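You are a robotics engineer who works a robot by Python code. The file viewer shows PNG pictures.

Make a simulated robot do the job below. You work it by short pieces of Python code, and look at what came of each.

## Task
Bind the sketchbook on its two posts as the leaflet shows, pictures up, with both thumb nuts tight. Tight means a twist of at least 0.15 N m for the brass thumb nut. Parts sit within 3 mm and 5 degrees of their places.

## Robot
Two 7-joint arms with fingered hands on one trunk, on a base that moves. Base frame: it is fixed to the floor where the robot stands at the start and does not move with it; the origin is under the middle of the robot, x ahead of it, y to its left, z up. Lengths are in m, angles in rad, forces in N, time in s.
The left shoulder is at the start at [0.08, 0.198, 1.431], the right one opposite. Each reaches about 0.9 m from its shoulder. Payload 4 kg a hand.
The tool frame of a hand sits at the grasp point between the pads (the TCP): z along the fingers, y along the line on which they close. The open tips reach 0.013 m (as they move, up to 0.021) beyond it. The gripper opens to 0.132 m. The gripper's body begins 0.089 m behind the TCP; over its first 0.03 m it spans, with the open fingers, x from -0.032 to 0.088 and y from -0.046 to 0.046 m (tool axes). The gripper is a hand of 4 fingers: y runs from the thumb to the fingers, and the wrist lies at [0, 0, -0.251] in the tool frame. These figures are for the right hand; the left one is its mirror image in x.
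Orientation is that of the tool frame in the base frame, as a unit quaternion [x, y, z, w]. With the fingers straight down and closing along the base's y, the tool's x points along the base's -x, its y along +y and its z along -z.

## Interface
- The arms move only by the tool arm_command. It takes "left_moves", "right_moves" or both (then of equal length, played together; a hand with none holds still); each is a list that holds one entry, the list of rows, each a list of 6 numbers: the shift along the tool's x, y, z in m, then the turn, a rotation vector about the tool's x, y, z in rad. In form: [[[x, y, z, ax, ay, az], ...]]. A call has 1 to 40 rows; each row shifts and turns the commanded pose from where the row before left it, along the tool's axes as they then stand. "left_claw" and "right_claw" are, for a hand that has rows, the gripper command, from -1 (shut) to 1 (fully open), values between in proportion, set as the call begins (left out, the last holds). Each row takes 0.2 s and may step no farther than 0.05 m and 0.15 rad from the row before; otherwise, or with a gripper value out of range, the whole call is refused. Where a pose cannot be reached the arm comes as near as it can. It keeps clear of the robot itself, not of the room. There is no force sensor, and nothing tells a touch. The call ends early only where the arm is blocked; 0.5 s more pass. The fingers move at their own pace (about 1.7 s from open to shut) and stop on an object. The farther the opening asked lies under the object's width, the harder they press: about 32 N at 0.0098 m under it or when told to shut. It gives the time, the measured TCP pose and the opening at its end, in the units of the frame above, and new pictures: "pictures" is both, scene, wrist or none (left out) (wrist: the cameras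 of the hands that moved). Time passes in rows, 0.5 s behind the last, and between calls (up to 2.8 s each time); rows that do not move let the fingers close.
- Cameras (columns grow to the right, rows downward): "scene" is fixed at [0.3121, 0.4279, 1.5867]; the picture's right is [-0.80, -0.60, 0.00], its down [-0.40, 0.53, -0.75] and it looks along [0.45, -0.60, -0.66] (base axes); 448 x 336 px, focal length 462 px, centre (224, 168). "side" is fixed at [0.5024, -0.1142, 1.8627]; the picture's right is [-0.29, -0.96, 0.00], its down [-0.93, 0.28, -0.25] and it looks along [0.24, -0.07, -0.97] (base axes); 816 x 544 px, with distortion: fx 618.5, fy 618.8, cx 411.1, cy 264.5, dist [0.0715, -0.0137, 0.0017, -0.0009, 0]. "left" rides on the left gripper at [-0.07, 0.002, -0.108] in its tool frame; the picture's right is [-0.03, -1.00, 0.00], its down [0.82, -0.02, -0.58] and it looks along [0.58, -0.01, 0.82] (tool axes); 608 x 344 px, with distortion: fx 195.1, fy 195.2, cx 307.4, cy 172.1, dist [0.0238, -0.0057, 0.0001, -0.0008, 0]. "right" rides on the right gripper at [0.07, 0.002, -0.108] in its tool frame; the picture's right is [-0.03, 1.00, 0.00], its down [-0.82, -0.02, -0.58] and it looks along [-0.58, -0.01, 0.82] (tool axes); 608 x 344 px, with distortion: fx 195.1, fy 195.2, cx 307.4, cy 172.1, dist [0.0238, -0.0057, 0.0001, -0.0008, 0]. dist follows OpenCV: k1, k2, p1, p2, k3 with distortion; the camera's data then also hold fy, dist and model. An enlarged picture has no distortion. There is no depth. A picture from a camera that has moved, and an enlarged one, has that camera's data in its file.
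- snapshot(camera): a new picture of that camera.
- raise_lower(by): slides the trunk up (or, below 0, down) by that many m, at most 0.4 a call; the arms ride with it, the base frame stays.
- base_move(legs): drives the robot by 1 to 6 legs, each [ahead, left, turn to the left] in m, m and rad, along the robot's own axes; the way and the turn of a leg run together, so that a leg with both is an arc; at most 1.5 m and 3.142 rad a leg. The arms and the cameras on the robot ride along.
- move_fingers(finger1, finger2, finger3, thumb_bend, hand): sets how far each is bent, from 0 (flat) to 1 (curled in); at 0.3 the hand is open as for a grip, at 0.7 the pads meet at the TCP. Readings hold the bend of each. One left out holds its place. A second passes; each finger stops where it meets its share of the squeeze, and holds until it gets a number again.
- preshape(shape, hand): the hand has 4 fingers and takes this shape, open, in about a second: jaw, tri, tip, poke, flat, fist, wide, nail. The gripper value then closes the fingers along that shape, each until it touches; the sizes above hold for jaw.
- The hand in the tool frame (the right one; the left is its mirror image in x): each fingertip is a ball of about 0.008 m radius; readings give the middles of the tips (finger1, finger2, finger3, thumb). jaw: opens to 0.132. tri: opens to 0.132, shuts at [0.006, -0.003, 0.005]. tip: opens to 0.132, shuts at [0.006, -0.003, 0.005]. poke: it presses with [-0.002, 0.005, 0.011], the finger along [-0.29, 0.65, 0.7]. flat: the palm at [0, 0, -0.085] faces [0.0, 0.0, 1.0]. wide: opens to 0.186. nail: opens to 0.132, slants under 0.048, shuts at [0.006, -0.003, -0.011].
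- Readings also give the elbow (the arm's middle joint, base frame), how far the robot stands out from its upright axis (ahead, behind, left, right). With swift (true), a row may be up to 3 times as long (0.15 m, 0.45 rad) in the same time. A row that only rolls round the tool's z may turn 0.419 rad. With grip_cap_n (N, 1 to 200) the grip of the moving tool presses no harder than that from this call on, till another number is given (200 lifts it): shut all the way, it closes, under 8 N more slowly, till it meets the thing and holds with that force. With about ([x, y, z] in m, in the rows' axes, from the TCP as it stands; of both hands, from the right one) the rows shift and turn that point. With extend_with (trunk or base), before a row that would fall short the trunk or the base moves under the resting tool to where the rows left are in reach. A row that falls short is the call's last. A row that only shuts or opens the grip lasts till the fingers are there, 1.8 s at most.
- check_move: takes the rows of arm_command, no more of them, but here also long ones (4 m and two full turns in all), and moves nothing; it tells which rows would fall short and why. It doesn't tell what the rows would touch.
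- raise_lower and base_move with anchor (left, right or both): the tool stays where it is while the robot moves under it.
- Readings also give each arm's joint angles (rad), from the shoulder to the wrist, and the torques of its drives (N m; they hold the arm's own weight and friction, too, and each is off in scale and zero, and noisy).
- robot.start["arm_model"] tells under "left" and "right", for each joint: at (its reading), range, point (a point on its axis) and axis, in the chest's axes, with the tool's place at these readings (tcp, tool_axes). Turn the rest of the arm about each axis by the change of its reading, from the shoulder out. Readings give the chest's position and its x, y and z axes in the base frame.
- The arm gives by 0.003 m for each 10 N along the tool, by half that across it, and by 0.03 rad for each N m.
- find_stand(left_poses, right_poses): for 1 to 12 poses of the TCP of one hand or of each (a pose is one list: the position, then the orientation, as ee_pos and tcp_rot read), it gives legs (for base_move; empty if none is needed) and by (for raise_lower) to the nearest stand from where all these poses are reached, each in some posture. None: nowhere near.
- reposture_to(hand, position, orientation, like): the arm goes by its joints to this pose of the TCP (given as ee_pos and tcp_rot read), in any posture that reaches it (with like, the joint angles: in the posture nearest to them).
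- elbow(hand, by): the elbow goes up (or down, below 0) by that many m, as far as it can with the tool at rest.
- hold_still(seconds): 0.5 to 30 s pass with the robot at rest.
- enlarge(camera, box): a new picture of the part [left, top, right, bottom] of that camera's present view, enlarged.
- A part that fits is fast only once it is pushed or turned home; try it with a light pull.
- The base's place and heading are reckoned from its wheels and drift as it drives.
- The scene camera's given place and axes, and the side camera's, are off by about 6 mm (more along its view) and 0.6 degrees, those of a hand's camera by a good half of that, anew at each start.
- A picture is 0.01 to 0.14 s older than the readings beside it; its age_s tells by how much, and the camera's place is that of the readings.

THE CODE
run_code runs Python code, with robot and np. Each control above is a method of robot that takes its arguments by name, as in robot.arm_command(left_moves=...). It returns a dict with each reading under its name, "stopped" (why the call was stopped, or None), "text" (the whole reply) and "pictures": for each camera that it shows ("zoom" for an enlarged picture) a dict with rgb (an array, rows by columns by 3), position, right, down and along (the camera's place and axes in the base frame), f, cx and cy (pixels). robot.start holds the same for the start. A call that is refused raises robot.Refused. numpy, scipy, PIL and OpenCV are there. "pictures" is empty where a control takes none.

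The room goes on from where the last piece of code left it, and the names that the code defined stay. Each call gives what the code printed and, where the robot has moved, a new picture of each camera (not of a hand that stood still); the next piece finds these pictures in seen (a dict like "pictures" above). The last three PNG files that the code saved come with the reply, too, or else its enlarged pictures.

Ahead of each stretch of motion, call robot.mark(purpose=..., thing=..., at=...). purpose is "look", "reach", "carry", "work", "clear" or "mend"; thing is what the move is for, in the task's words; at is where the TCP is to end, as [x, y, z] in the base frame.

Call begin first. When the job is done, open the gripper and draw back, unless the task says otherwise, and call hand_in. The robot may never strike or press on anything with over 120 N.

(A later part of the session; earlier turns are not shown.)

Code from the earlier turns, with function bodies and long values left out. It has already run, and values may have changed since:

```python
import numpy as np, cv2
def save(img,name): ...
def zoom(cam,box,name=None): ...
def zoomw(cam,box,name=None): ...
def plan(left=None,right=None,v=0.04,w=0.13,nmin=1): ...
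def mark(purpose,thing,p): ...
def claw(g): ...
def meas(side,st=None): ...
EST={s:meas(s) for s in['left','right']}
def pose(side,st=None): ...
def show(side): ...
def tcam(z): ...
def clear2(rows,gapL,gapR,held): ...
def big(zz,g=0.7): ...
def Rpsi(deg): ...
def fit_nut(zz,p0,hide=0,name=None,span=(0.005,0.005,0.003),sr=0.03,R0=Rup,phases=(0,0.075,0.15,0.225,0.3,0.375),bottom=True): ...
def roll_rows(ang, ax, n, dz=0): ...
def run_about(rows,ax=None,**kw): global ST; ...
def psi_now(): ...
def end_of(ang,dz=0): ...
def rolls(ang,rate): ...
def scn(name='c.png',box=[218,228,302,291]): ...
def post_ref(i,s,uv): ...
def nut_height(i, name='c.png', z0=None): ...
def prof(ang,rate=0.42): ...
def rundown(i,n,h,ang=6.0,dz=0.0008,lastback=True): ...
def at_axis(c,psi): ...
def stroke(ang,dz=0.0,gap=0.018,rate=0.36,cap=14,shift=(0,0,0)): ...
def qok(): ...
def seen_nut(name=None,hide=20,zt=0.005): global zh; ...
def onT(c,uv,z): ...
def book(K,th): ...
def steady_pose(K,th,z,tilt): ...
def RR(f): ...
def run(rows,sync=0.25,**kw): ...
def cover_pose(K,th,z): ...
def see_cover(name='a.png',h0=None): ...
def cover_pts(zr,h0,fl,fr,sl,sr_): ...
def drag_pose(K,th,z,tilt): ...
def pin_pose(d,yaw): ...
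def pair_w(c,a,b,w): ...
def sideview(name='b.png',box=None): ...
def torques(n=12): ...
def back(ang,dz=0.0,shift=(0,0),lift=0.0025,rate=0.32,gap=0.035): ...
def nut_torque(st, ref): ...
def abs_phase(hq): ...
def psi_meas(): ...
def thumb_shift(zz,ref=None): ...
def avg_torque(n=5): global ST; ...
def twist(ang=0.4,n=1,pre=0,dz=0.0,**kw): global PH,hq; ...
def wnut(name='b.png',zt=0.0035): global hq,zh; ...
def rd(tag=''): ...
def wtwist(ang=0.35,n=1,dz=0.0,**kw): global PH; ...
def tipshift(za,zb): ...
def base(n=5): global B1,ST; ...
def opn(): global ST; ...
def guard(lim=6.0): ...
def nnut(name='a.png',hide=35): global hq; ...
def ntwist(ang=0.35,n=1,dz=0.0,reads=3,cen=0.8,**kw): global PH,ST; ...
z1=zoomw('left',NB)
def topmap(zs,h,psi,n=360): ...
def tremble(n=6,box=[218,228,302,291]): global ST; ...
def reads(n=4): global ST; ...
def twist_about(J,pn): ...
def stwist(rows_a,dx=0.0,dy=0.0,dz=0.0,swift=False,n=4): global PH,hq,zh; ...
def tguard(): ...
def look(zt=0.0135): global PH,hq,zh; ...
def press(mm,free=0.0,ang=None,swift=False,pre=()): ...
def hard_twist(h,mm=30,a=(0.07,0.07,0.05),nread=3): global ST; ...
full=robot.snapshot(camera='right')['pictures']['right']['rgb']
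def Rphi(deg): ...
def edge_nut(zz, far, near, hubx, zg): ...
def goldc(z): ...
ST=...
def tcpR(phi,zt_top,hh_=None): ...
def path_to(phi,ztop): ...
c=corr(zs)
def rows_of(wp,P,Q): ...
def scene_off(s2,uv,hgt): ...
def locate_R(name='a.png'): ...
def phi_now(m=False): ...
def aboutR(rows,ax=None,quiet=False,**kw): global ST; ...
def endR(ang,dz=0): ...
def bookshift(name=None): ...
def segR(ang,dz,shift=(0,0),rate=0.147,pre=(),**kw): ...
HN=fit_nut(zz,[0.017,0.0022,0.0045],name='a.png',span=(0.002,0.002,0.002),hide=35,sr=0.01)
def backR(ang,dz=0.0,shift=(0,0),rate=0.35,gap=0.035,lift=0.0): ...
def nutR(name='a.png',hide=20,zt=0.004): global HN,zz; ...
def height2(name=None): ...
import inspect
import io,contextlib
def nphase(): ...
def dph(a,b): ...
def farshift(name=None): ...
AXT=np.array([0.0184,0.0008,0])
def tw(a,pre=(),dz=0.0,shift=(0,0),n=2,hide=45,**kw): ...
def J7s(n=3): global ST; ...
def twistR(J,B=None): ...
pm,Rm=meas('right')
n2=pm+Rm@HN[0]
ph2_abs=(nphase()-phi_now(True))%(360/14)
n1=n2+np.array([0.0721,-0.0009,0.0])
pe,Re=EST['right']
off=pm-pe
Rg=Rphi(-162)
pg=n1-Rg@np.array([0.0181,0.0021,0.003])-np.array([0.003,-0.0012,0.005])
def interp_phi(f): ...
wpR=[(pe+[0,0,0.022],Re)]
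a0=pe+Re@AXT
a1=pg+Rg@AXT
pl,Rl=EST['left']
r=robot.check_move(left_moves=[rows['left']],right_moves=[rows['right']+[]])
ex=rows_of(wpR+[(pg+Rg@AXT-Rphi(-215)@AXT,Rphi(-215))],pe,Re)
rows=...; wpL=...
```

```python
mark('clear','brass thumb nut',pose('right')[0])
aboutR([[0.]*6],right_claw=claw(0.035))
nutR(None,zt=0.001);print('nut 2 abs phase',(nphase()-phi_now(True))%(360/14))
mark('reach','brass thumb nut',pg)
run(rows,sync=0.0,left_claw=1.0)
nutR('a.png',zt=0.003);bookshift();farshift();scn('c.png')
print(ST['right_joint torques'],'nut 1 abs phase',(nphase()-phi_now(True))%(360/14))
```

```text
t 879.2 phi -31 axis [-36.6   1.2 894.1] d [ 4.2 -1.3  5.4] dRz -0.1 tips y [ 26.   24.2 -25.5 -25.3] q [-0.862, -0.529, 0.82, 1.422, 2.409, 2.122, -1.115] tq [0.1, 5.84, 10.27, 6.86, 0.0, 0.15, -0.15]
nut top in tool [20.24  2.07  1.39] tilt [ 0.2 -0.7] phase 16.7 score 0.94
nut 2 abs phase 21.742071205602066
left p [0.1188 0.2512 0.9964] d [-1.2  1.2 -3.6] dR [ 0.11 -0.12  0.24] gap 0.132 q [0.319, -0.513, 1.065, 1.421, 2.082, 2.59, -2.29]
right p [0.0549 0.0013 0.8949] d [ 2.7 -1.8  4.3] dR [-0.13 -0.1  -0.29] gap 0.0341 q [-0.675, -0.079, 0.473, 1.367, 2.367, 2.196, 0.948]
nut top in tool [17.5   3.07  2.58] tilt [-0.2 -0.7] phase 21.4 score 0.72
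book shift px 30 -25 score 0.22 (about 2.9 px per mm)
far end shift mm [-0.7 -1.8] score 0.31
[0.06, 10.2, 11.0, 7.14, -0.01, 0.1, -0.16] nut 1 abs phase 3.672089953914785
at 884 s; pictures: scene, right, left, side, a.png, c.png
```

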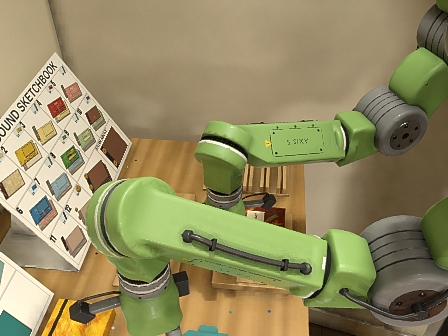

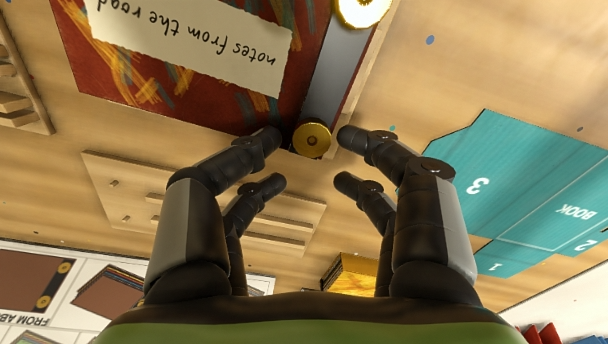

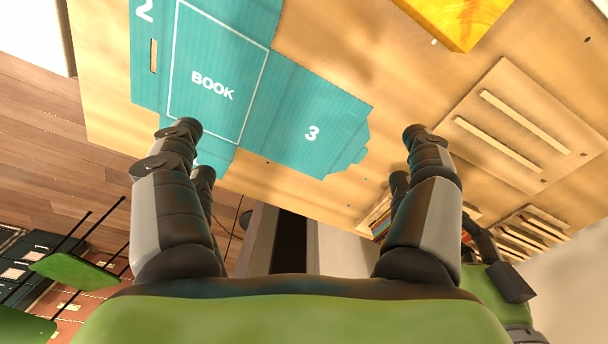

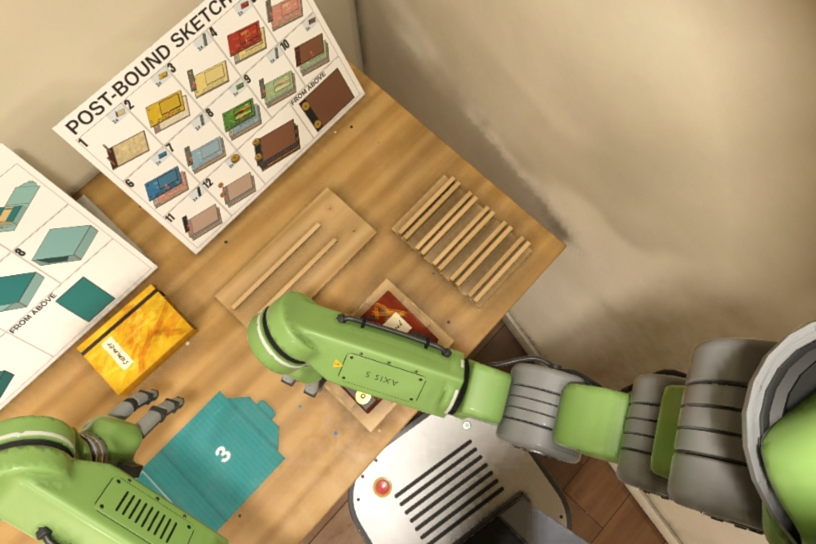

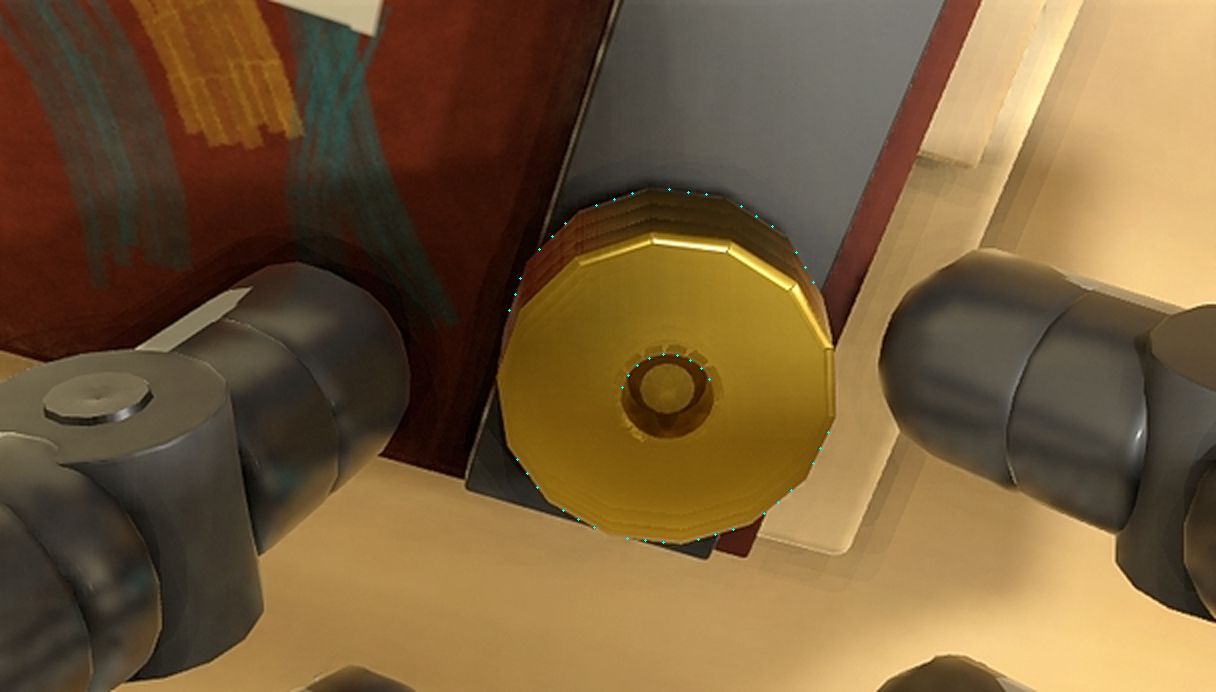

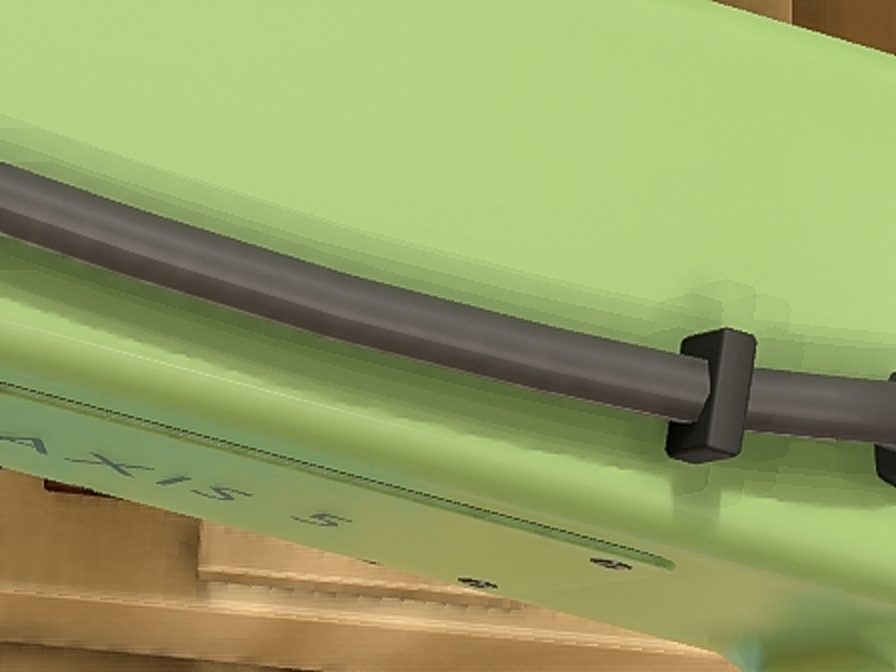

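```python
Jf=[ST['right_joint torques']]
d_=np.array([-0.0006,0.0009,0.0018])
mark('reach','brass thumb nut',pose('right')[0]+pose('right')[1]@d_)
aboutR([[*d_,0,0,0]],ax=AXT);Jf.append(ST['right_joint torques'])
nutR('a.png',zt=0.001)
sd1=zoom('side',[290,260,470,440])
def farshift(name=None):
    s=zoom('side',[290,260,470,440]);k=s['rgb'].shape[1]/180
    if name: save(big(s,0.5),name)
    g=lambda z:cv2.GaussianBlur(z['rgb'].astype(np.float32),(0,0),1.0)
    a=[int(v*k) for v in(380-290,293-260,402-290,309-260)];m=int(10*k)
    T=g(sd1)[a[1]:a[3],a[0]:a[2]];res=cv2.matchTemplate(g(s)[a[1]-m:a[3]+m,a[0]-m:a[2]+m],T,cv2.TM_CCOEFF_NORMED);_,mx,_,l=cv2.minMaxLoc(res)
    d=(np.array(l)-m)/k*1.6;print('far end shift mm',d.round(1),'score %.2f'%mx);return d
farshift('b.png')
```

```text
t 884.3 phi -162 axis [ 38.1  -2.3 892.8] d [ 3.4 -1.6  4. ] dRz -0.2 tips y [ 26.   24.2 -25.5 -24.7] q [-0.675, -0.072, 0.468, 1.36, 2.372, 2.187, 0.951] tq [0.27, 10.52, 10.4, 7.04, -0.01, 0.23, -0.17]
nut top in tool [18.94  2.82  1.04] tilt [-0.2 -0.6] phase 21.3 score 0.73
far end shift mm [0. 0.] score 1.00
at 884 s; pictures: scene, side, a.png, b.png
```

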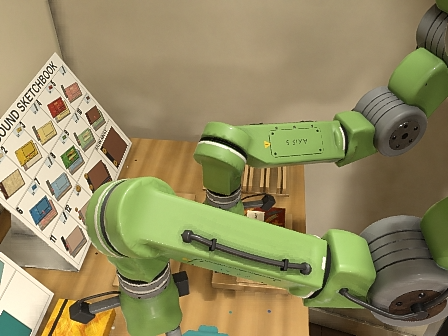

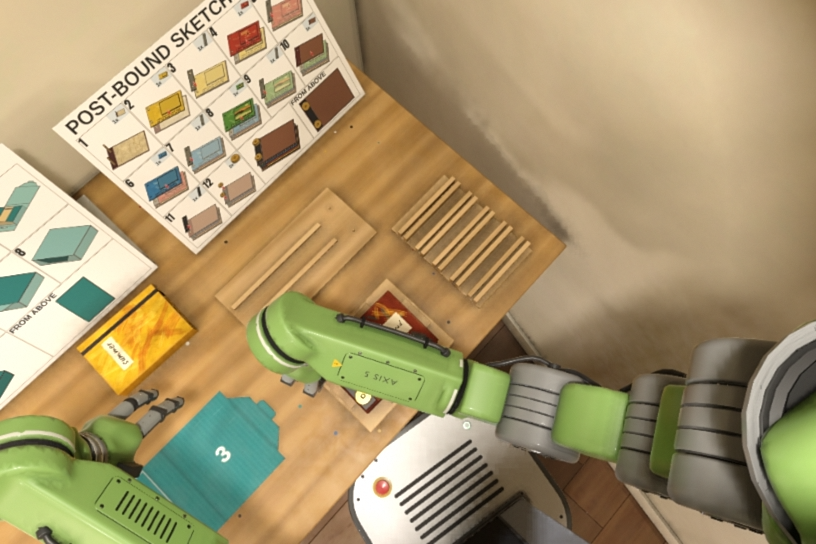

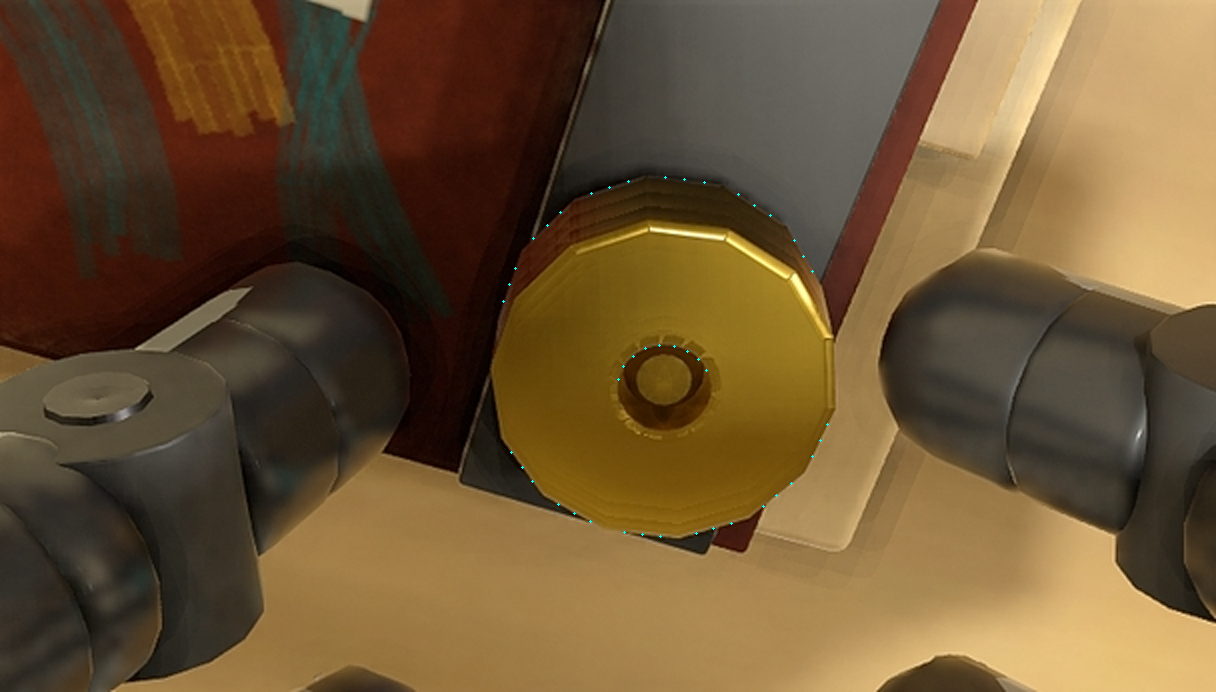

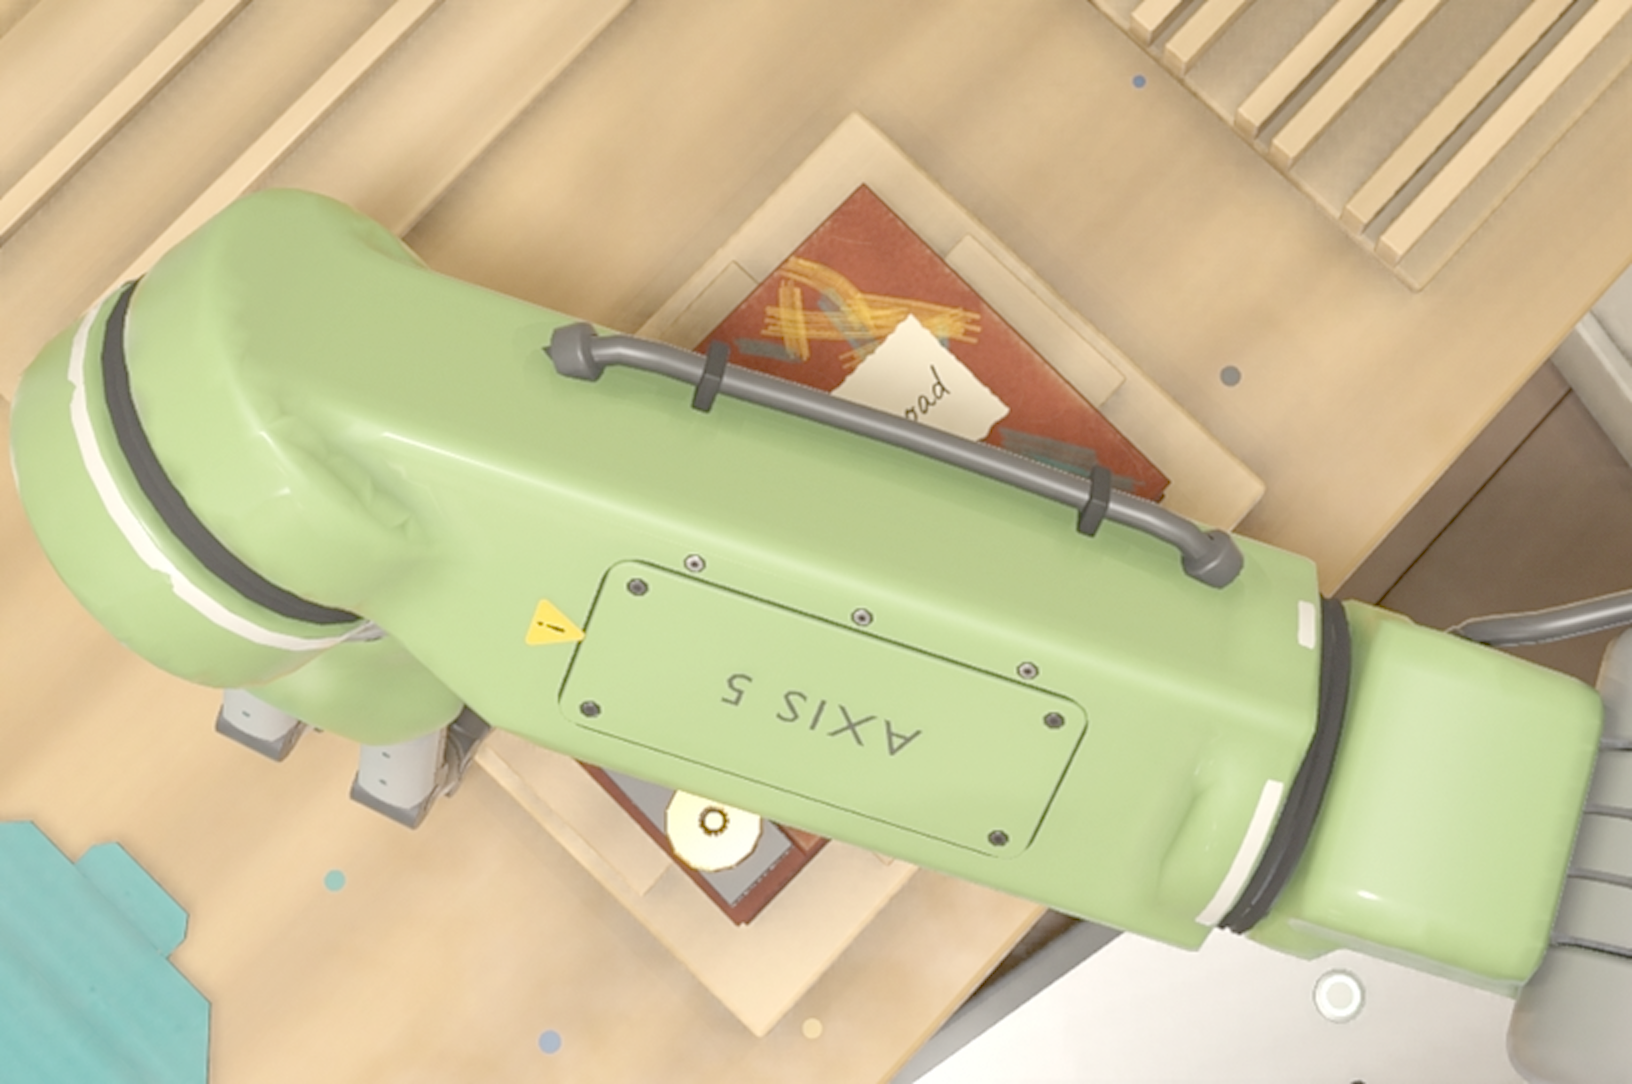

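```python
BR=np.mean(Jf,0);BR[6]=-0.083
def tw(a,pre=(),dz=0.0,shift=(0,0),n=2,hide=45,**kw):
    d_=pose('right')[1].T@np.array([shift[0],shift[1],-dz])/n
    rows=[list(r) for r in pre]+[[*d_,0,0,a/n]]*n
    mark('work','brass thumb nut',endR(a));aboutR(rows,ax=AXT,**kw)
    print(' tips',(np.array(ST['right_fingertips'])*1000)[[0,3]].round(1).tolist())
    nutR('a.png',hide=hide,zt=0.001);print(' abs phase %.1f'%((nphase()-phi_now(True))%(360/14)));d=farshift();return ST['right_joint torques'][6],d
t,d=tw(0.12,pre=[[0.0005,0.0004,0,0,0,0],[0.]*6,[0.]*6,[0.]*6,[0.]*6],right_claw=-1,grip_cap_n=20)
T_=twistR(ST['right_joint torques'])
for k in range(2):
    if T_>0.25 or np.linalg.norm(d)>4: break
    t,d=tw(0.12);T_=twistR(J7s(1))
farshift('b.png')
```

```text
t 886.8 phi -169 axis [ 45.8   1.4 897.6] d [11.6  1.9  9. ] dRz -0.2 tips y [ 4.1  0.6 -4.9 -3.9] q [-0.67, -0.059, 0.463, 1.37, 2.365, 2.194, 1.061] tq [-1.9, -0.4, 2.69, 2.3, 0.69, 2.7, -0.17]
 tips [[18.0, 4.1, 0.3], [18.6, -3.9, 0.6]]
nut top in tool [22.87  1.35 -0.71] tilt [-0.2 -0.4] phase 4.2 score 0.16
 abs phase 19.0
far end shift mm [-1.4 -1.8] score 0.96
on nut: F [14.3 -0.8  6.7] twist -0.057
t 888.6 phi -176 axis [ 44.6   2.2 896.4] d [10.4  2.6  7.8] dRz -0.6 tips y [ 7.5 -1.8 -7.1  5.2] q [-0.667, -0.059, 0.45, 1.382, 2.363, 2.196, 1.183] tq [-0.35, -1.07, 2.11, 0.84, -0.06, 3.62, -0.49]
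 tips [[18.0, 7.5, 5.1], [17.4, 5.2, -0.2]]
nut top in tool [19.15  5.69  3.09] tilt [-0.4  0.3] phase 13.0 score 0.29
 abs phase 9.3
far end shift mm [-5.3 -2.5] score 0.83
J7 [-0.49 -0.19] mean [-0.615  0.04   2.815  1.425  0.015  2.52  -0.34 ]
on nut: F [15.1 -6.   5.3] twist -0.131
far end shift mm [-8.1 -3.2] score 0.81
at 893 s; pictures: scene, right, side, a.png, b.png
```

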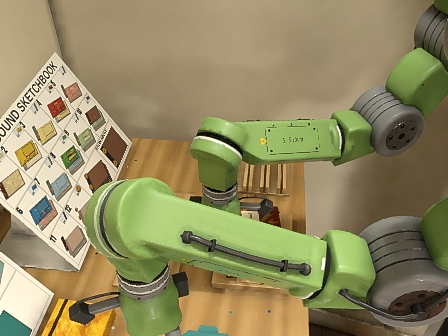

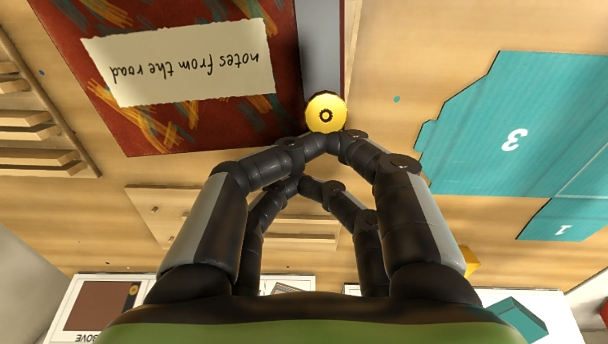

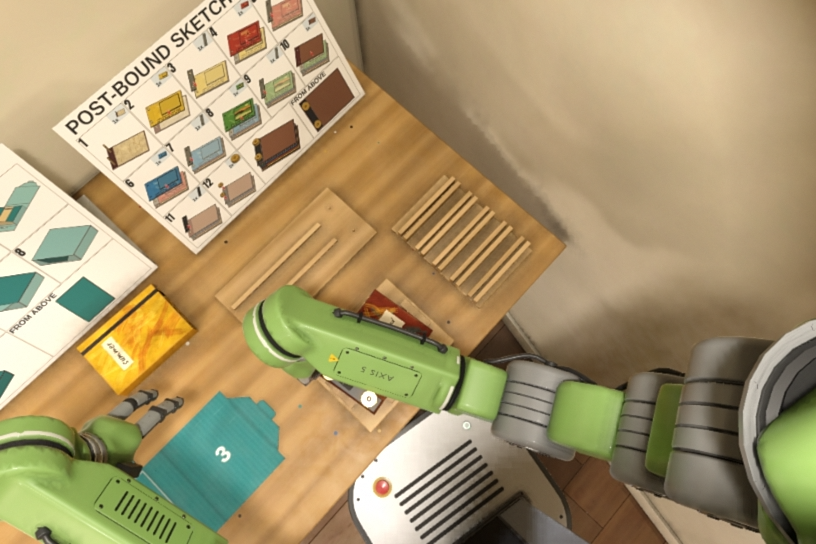

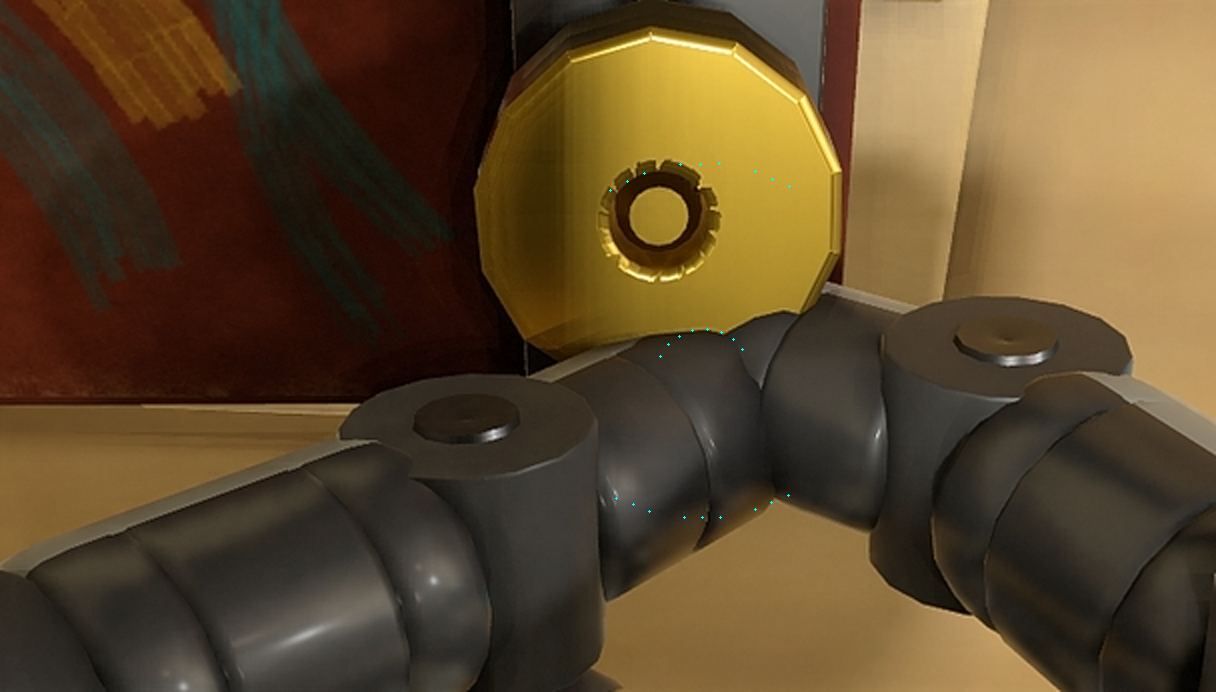

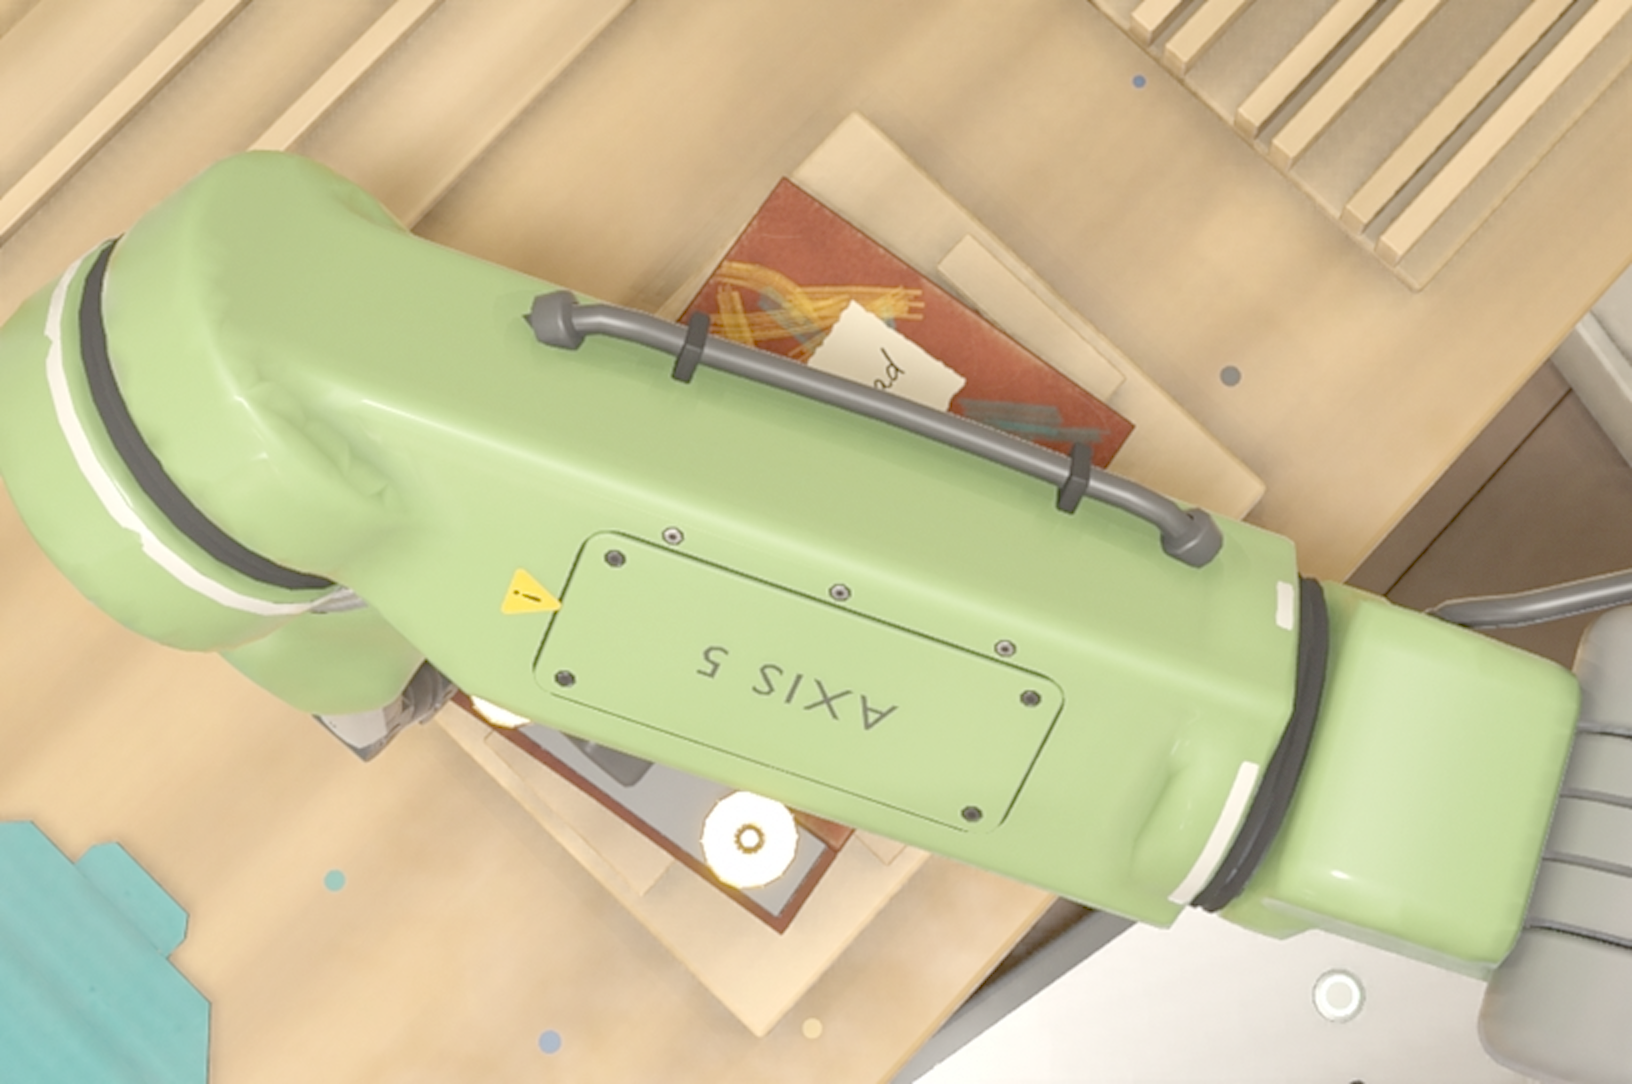

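```python
show('right')
z=zoomw('left',[335,160,475,265]);save(big(z,0.9),'a.png')
z=zoom('scene',[200,190,310,300]);save(big(z,1.0),'b.png')
z=zoomw('right',[200,0,420,165]);save(big(z,0.8),'c.png')
```

```text
right p [0.0621 0.0024 0.8994] d [ 9.5  2.4 10.6] dR [ 0.3   0.28 -0.58] gap 0.0002 q [-0.663, -0.052, 0.456, 1.372, 2.356, 2.22, 1.166]
at 898 s; pictures: a.png, b.png, c.png
```

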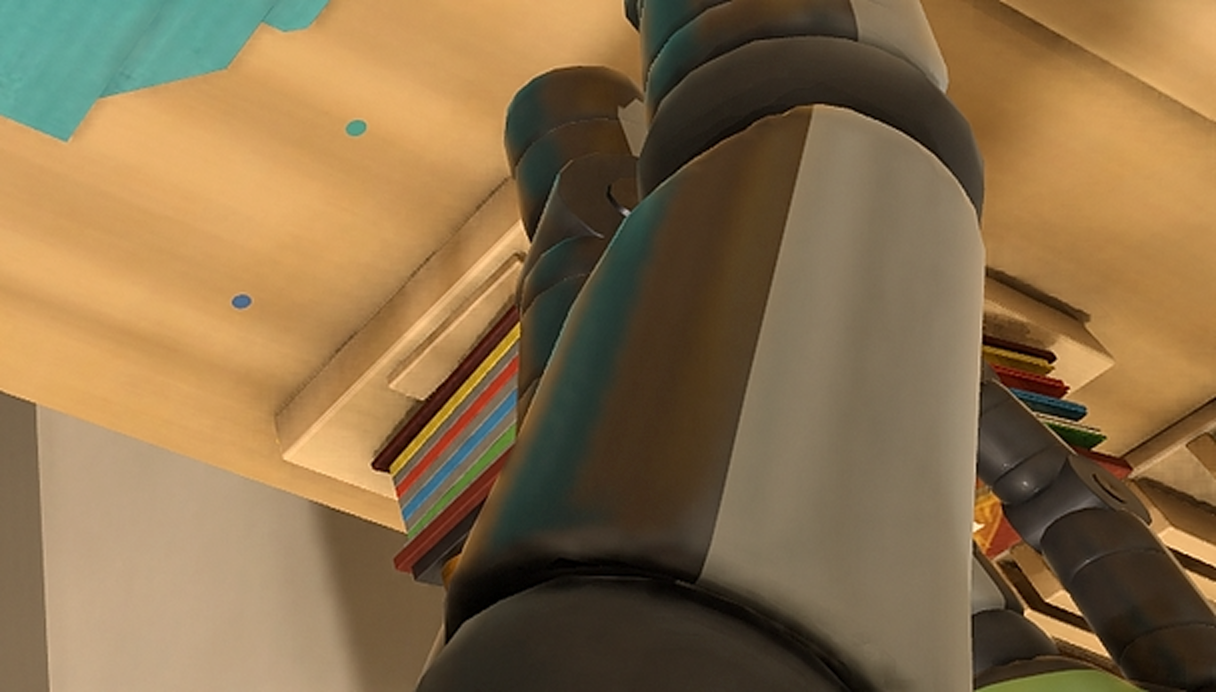

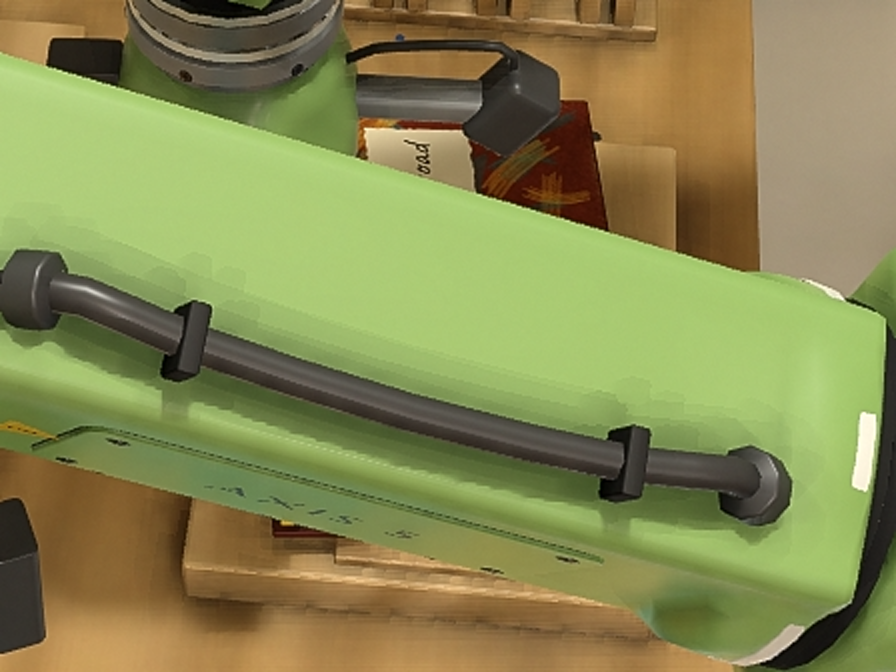

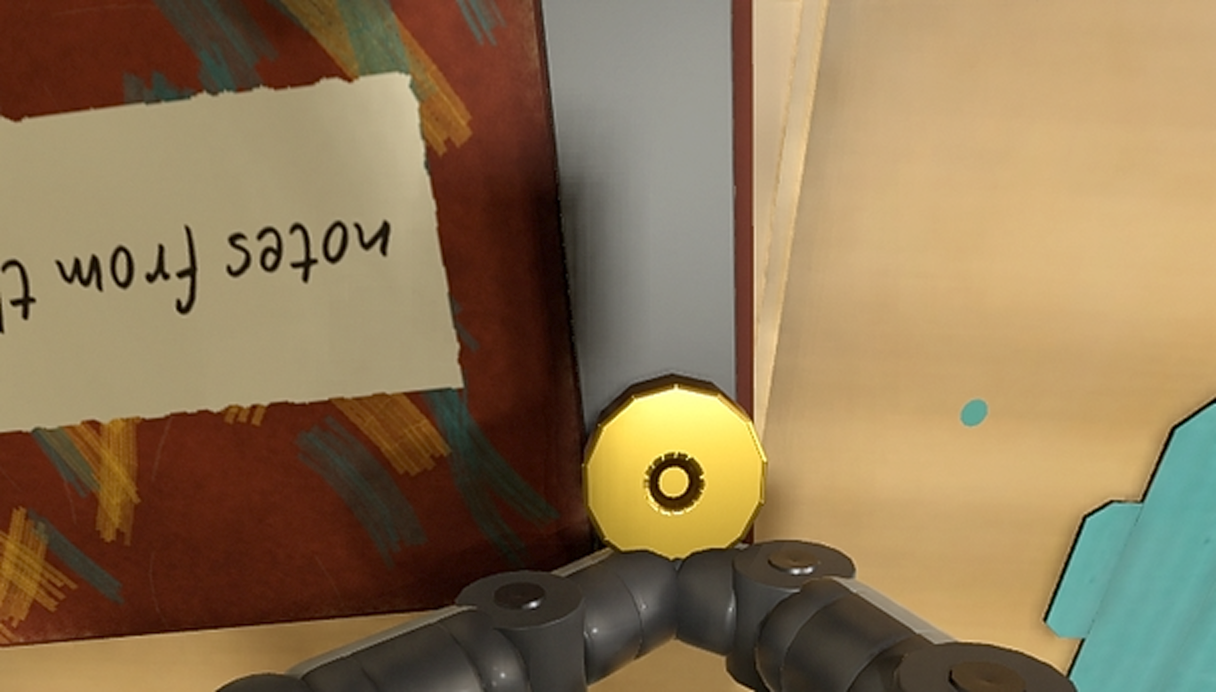

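```python
R=pose('right')[1];d1=R.T@np.array([0.003,0.002,0.004]);d2=R.T@np.array([0.0,0.002,0.005])
mark('mend','sketchbook',pose('right')[0]+[0.003,0.004,0.009])
aboutR([[*d1,0,0,0],[*d2,0,0,0],[0.]*6,[0.]*6],ax=AXT,right_claw=claw(0.05))
z=zoomw('right',[200,0,420,165]);save(big(z,0.8),'c.png')
farshift('b.png')
z=zoomw('left',[335,160,475,265]);save(big(z,0.9),'a.png')
```

```text
t 899.2 phi -176 axis [ 40.1   2.8 900.8] d [ 2.9 -0.8  3. ] dRz -0.5 tips y [ 33.9  32.7 -32.6 -32.3] q [-0.674, -0.058, 0.463, 1.377, 2.344, 2.229, 1.166] tq [-0.11, 11.18, 10.63, 6.93, -0.07, 0.18, -0.12]
far end shift mm [ 11.6 -15.9] score 0.42
at 899 s; pictures: scene, right, side, c.png, b.png, a.png
```

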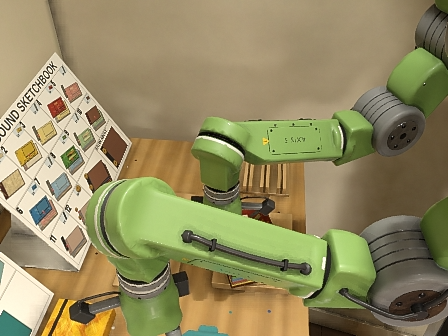

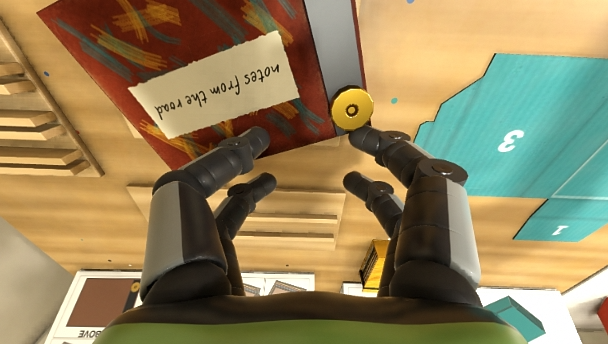

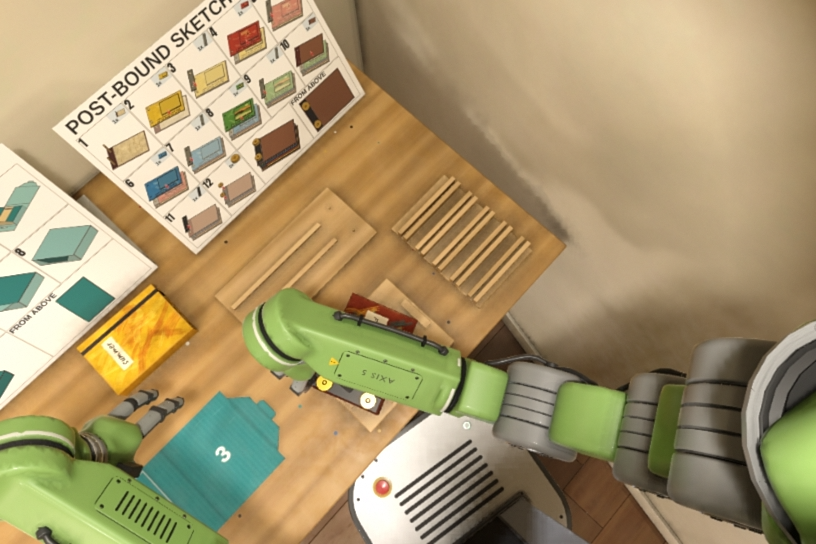

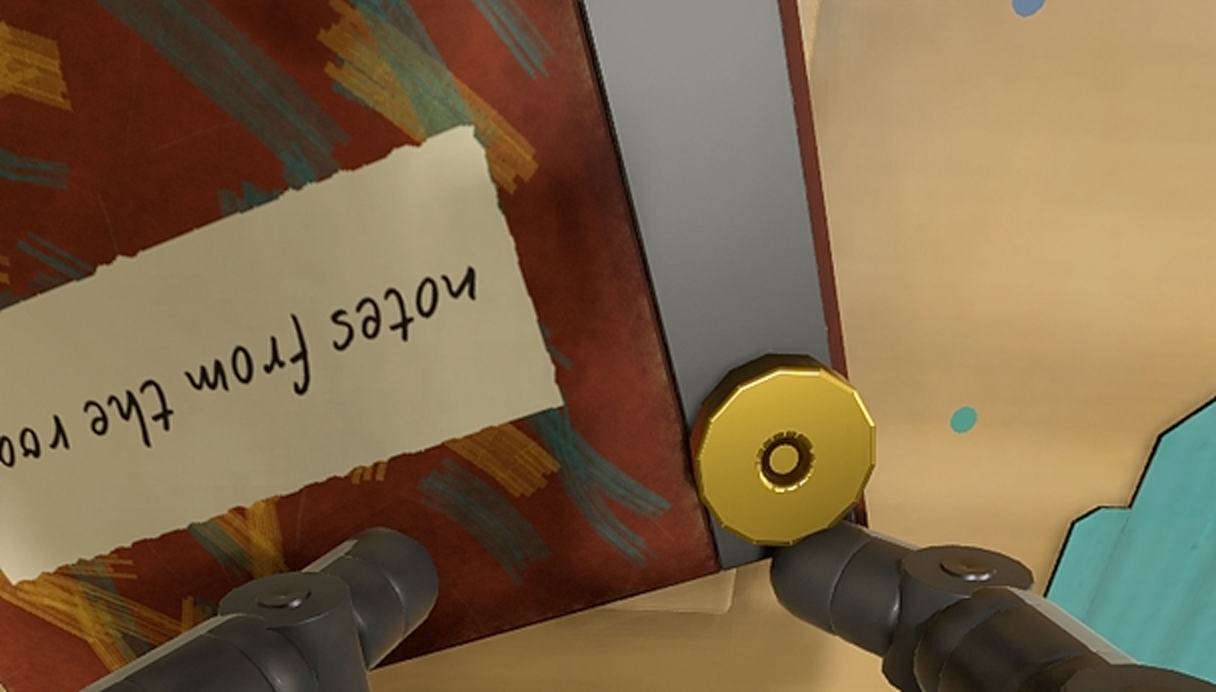

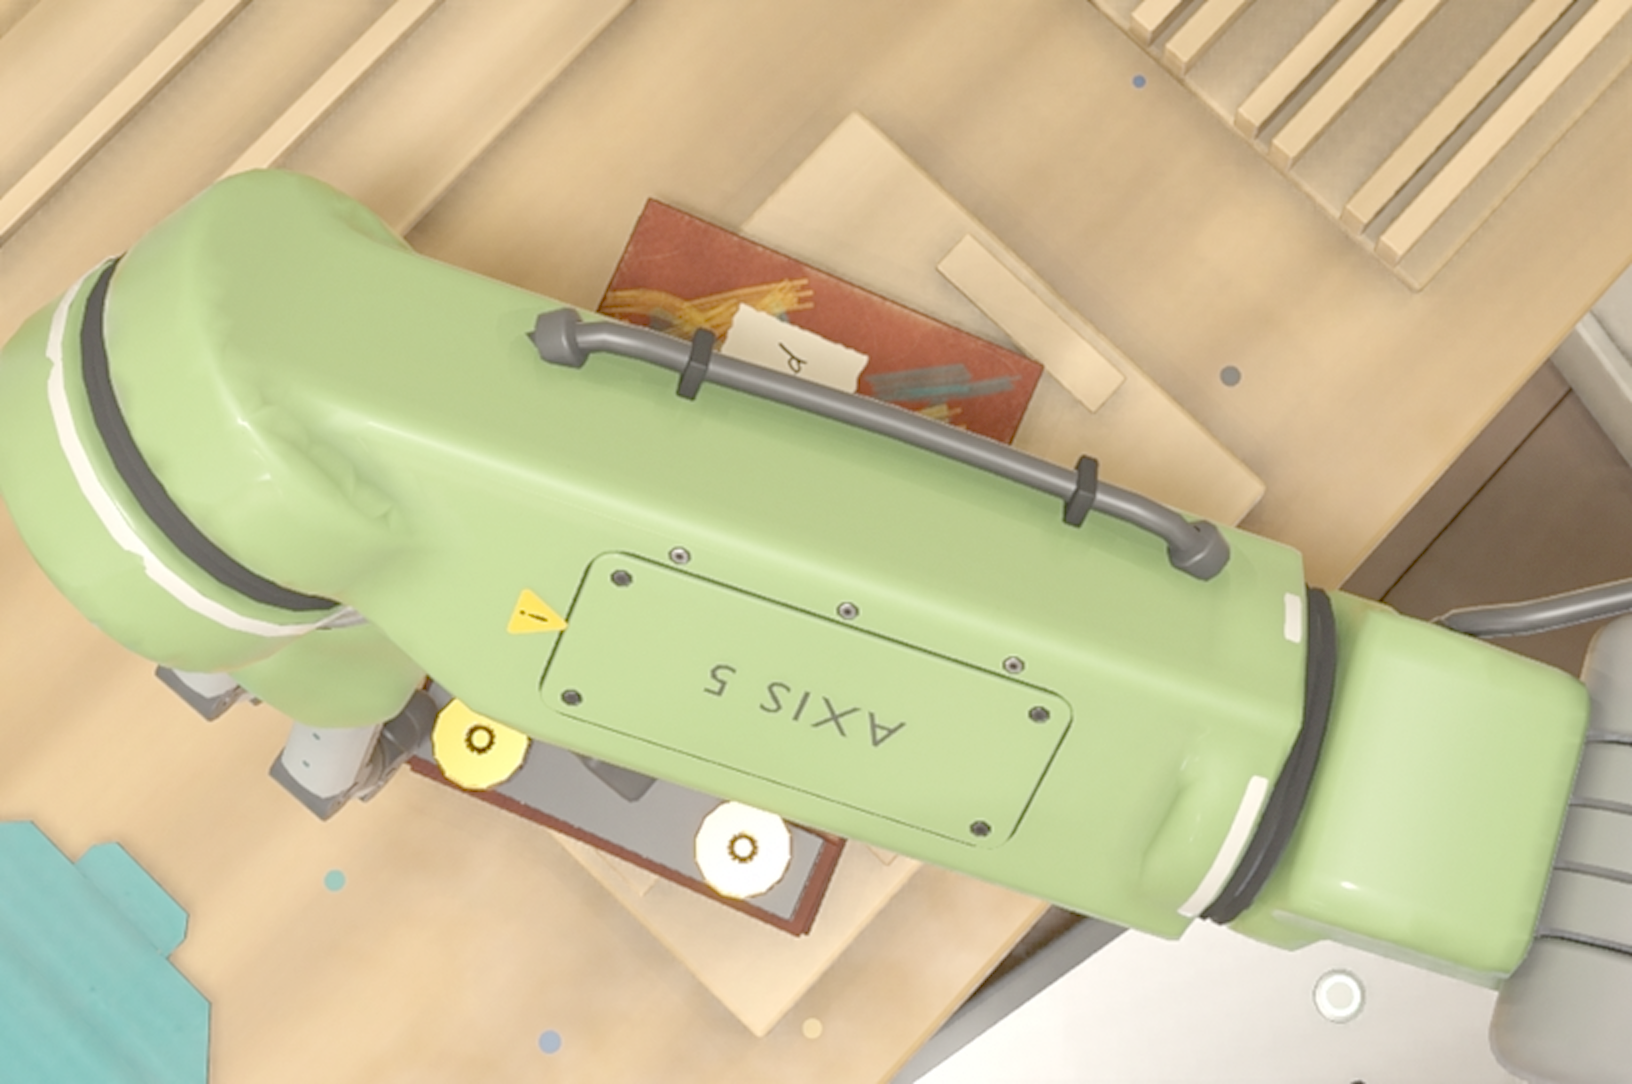

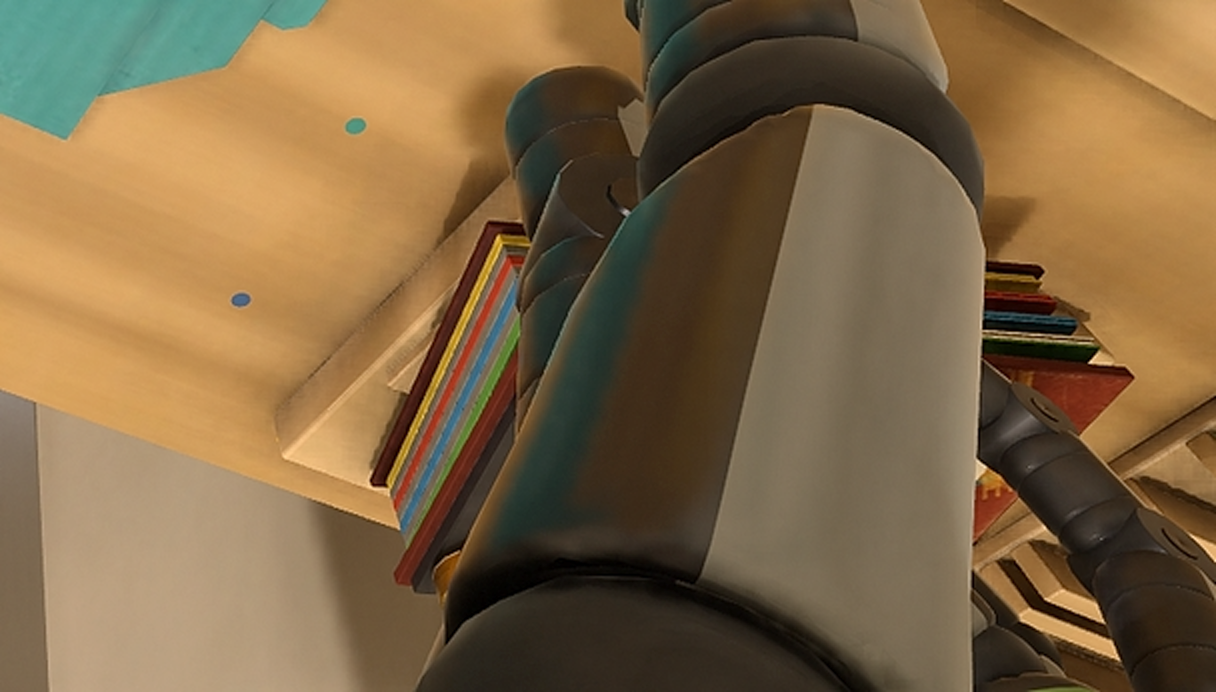

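```python
s=zoom('side',[290,260,470,440]);s['cam']='side';print(s['rgb'].shape)
c=tcam(s)
def sp(u,v,z): return onT(c,np.array([(u+0.5)/2-0.5,(v+0.5)/2-0.5]),z)
for nm,(u,v,z) in dict(n1=(481,739,0.896),n2=(742,847,0.893),n2ref=(714,820,0.892),farL=(650,199,0.879),farR=(1042,366,0.876),farLref=(864,184,0.8745),farRref=(1168,482,0.8745),nearR=(806,933,0.875),nearRref=(742,922,0.8745)).items():
    print(nm,(sp(u,v,z)*1000).round(1))
full=robot.snapshot(camera='right')['pictures']['right'];full['cam']='right'
z1=zoomw('right',[352-45,108-34,352+45,108+34]);n1=fit_nut(z1,[0.037,0.024,0.005],name='a.png',span=(0.006,0.006,0.006),sr=0.05)
pm,Rm=meas('right');print('nut 1 table',(pm+Rm@n1[0])*1000,'up',Rm@n1[1][:,2])
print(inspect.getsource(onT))
```

```text
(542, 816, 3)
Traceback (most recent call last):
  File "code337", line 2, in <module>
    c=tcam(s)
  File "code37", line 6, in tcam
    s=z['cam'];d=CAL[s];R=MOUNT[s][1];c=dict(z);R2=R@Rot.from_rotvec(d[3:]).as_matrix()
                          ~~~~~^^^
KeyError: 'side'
at 899 s; pictures: 1476_zoom.png
```

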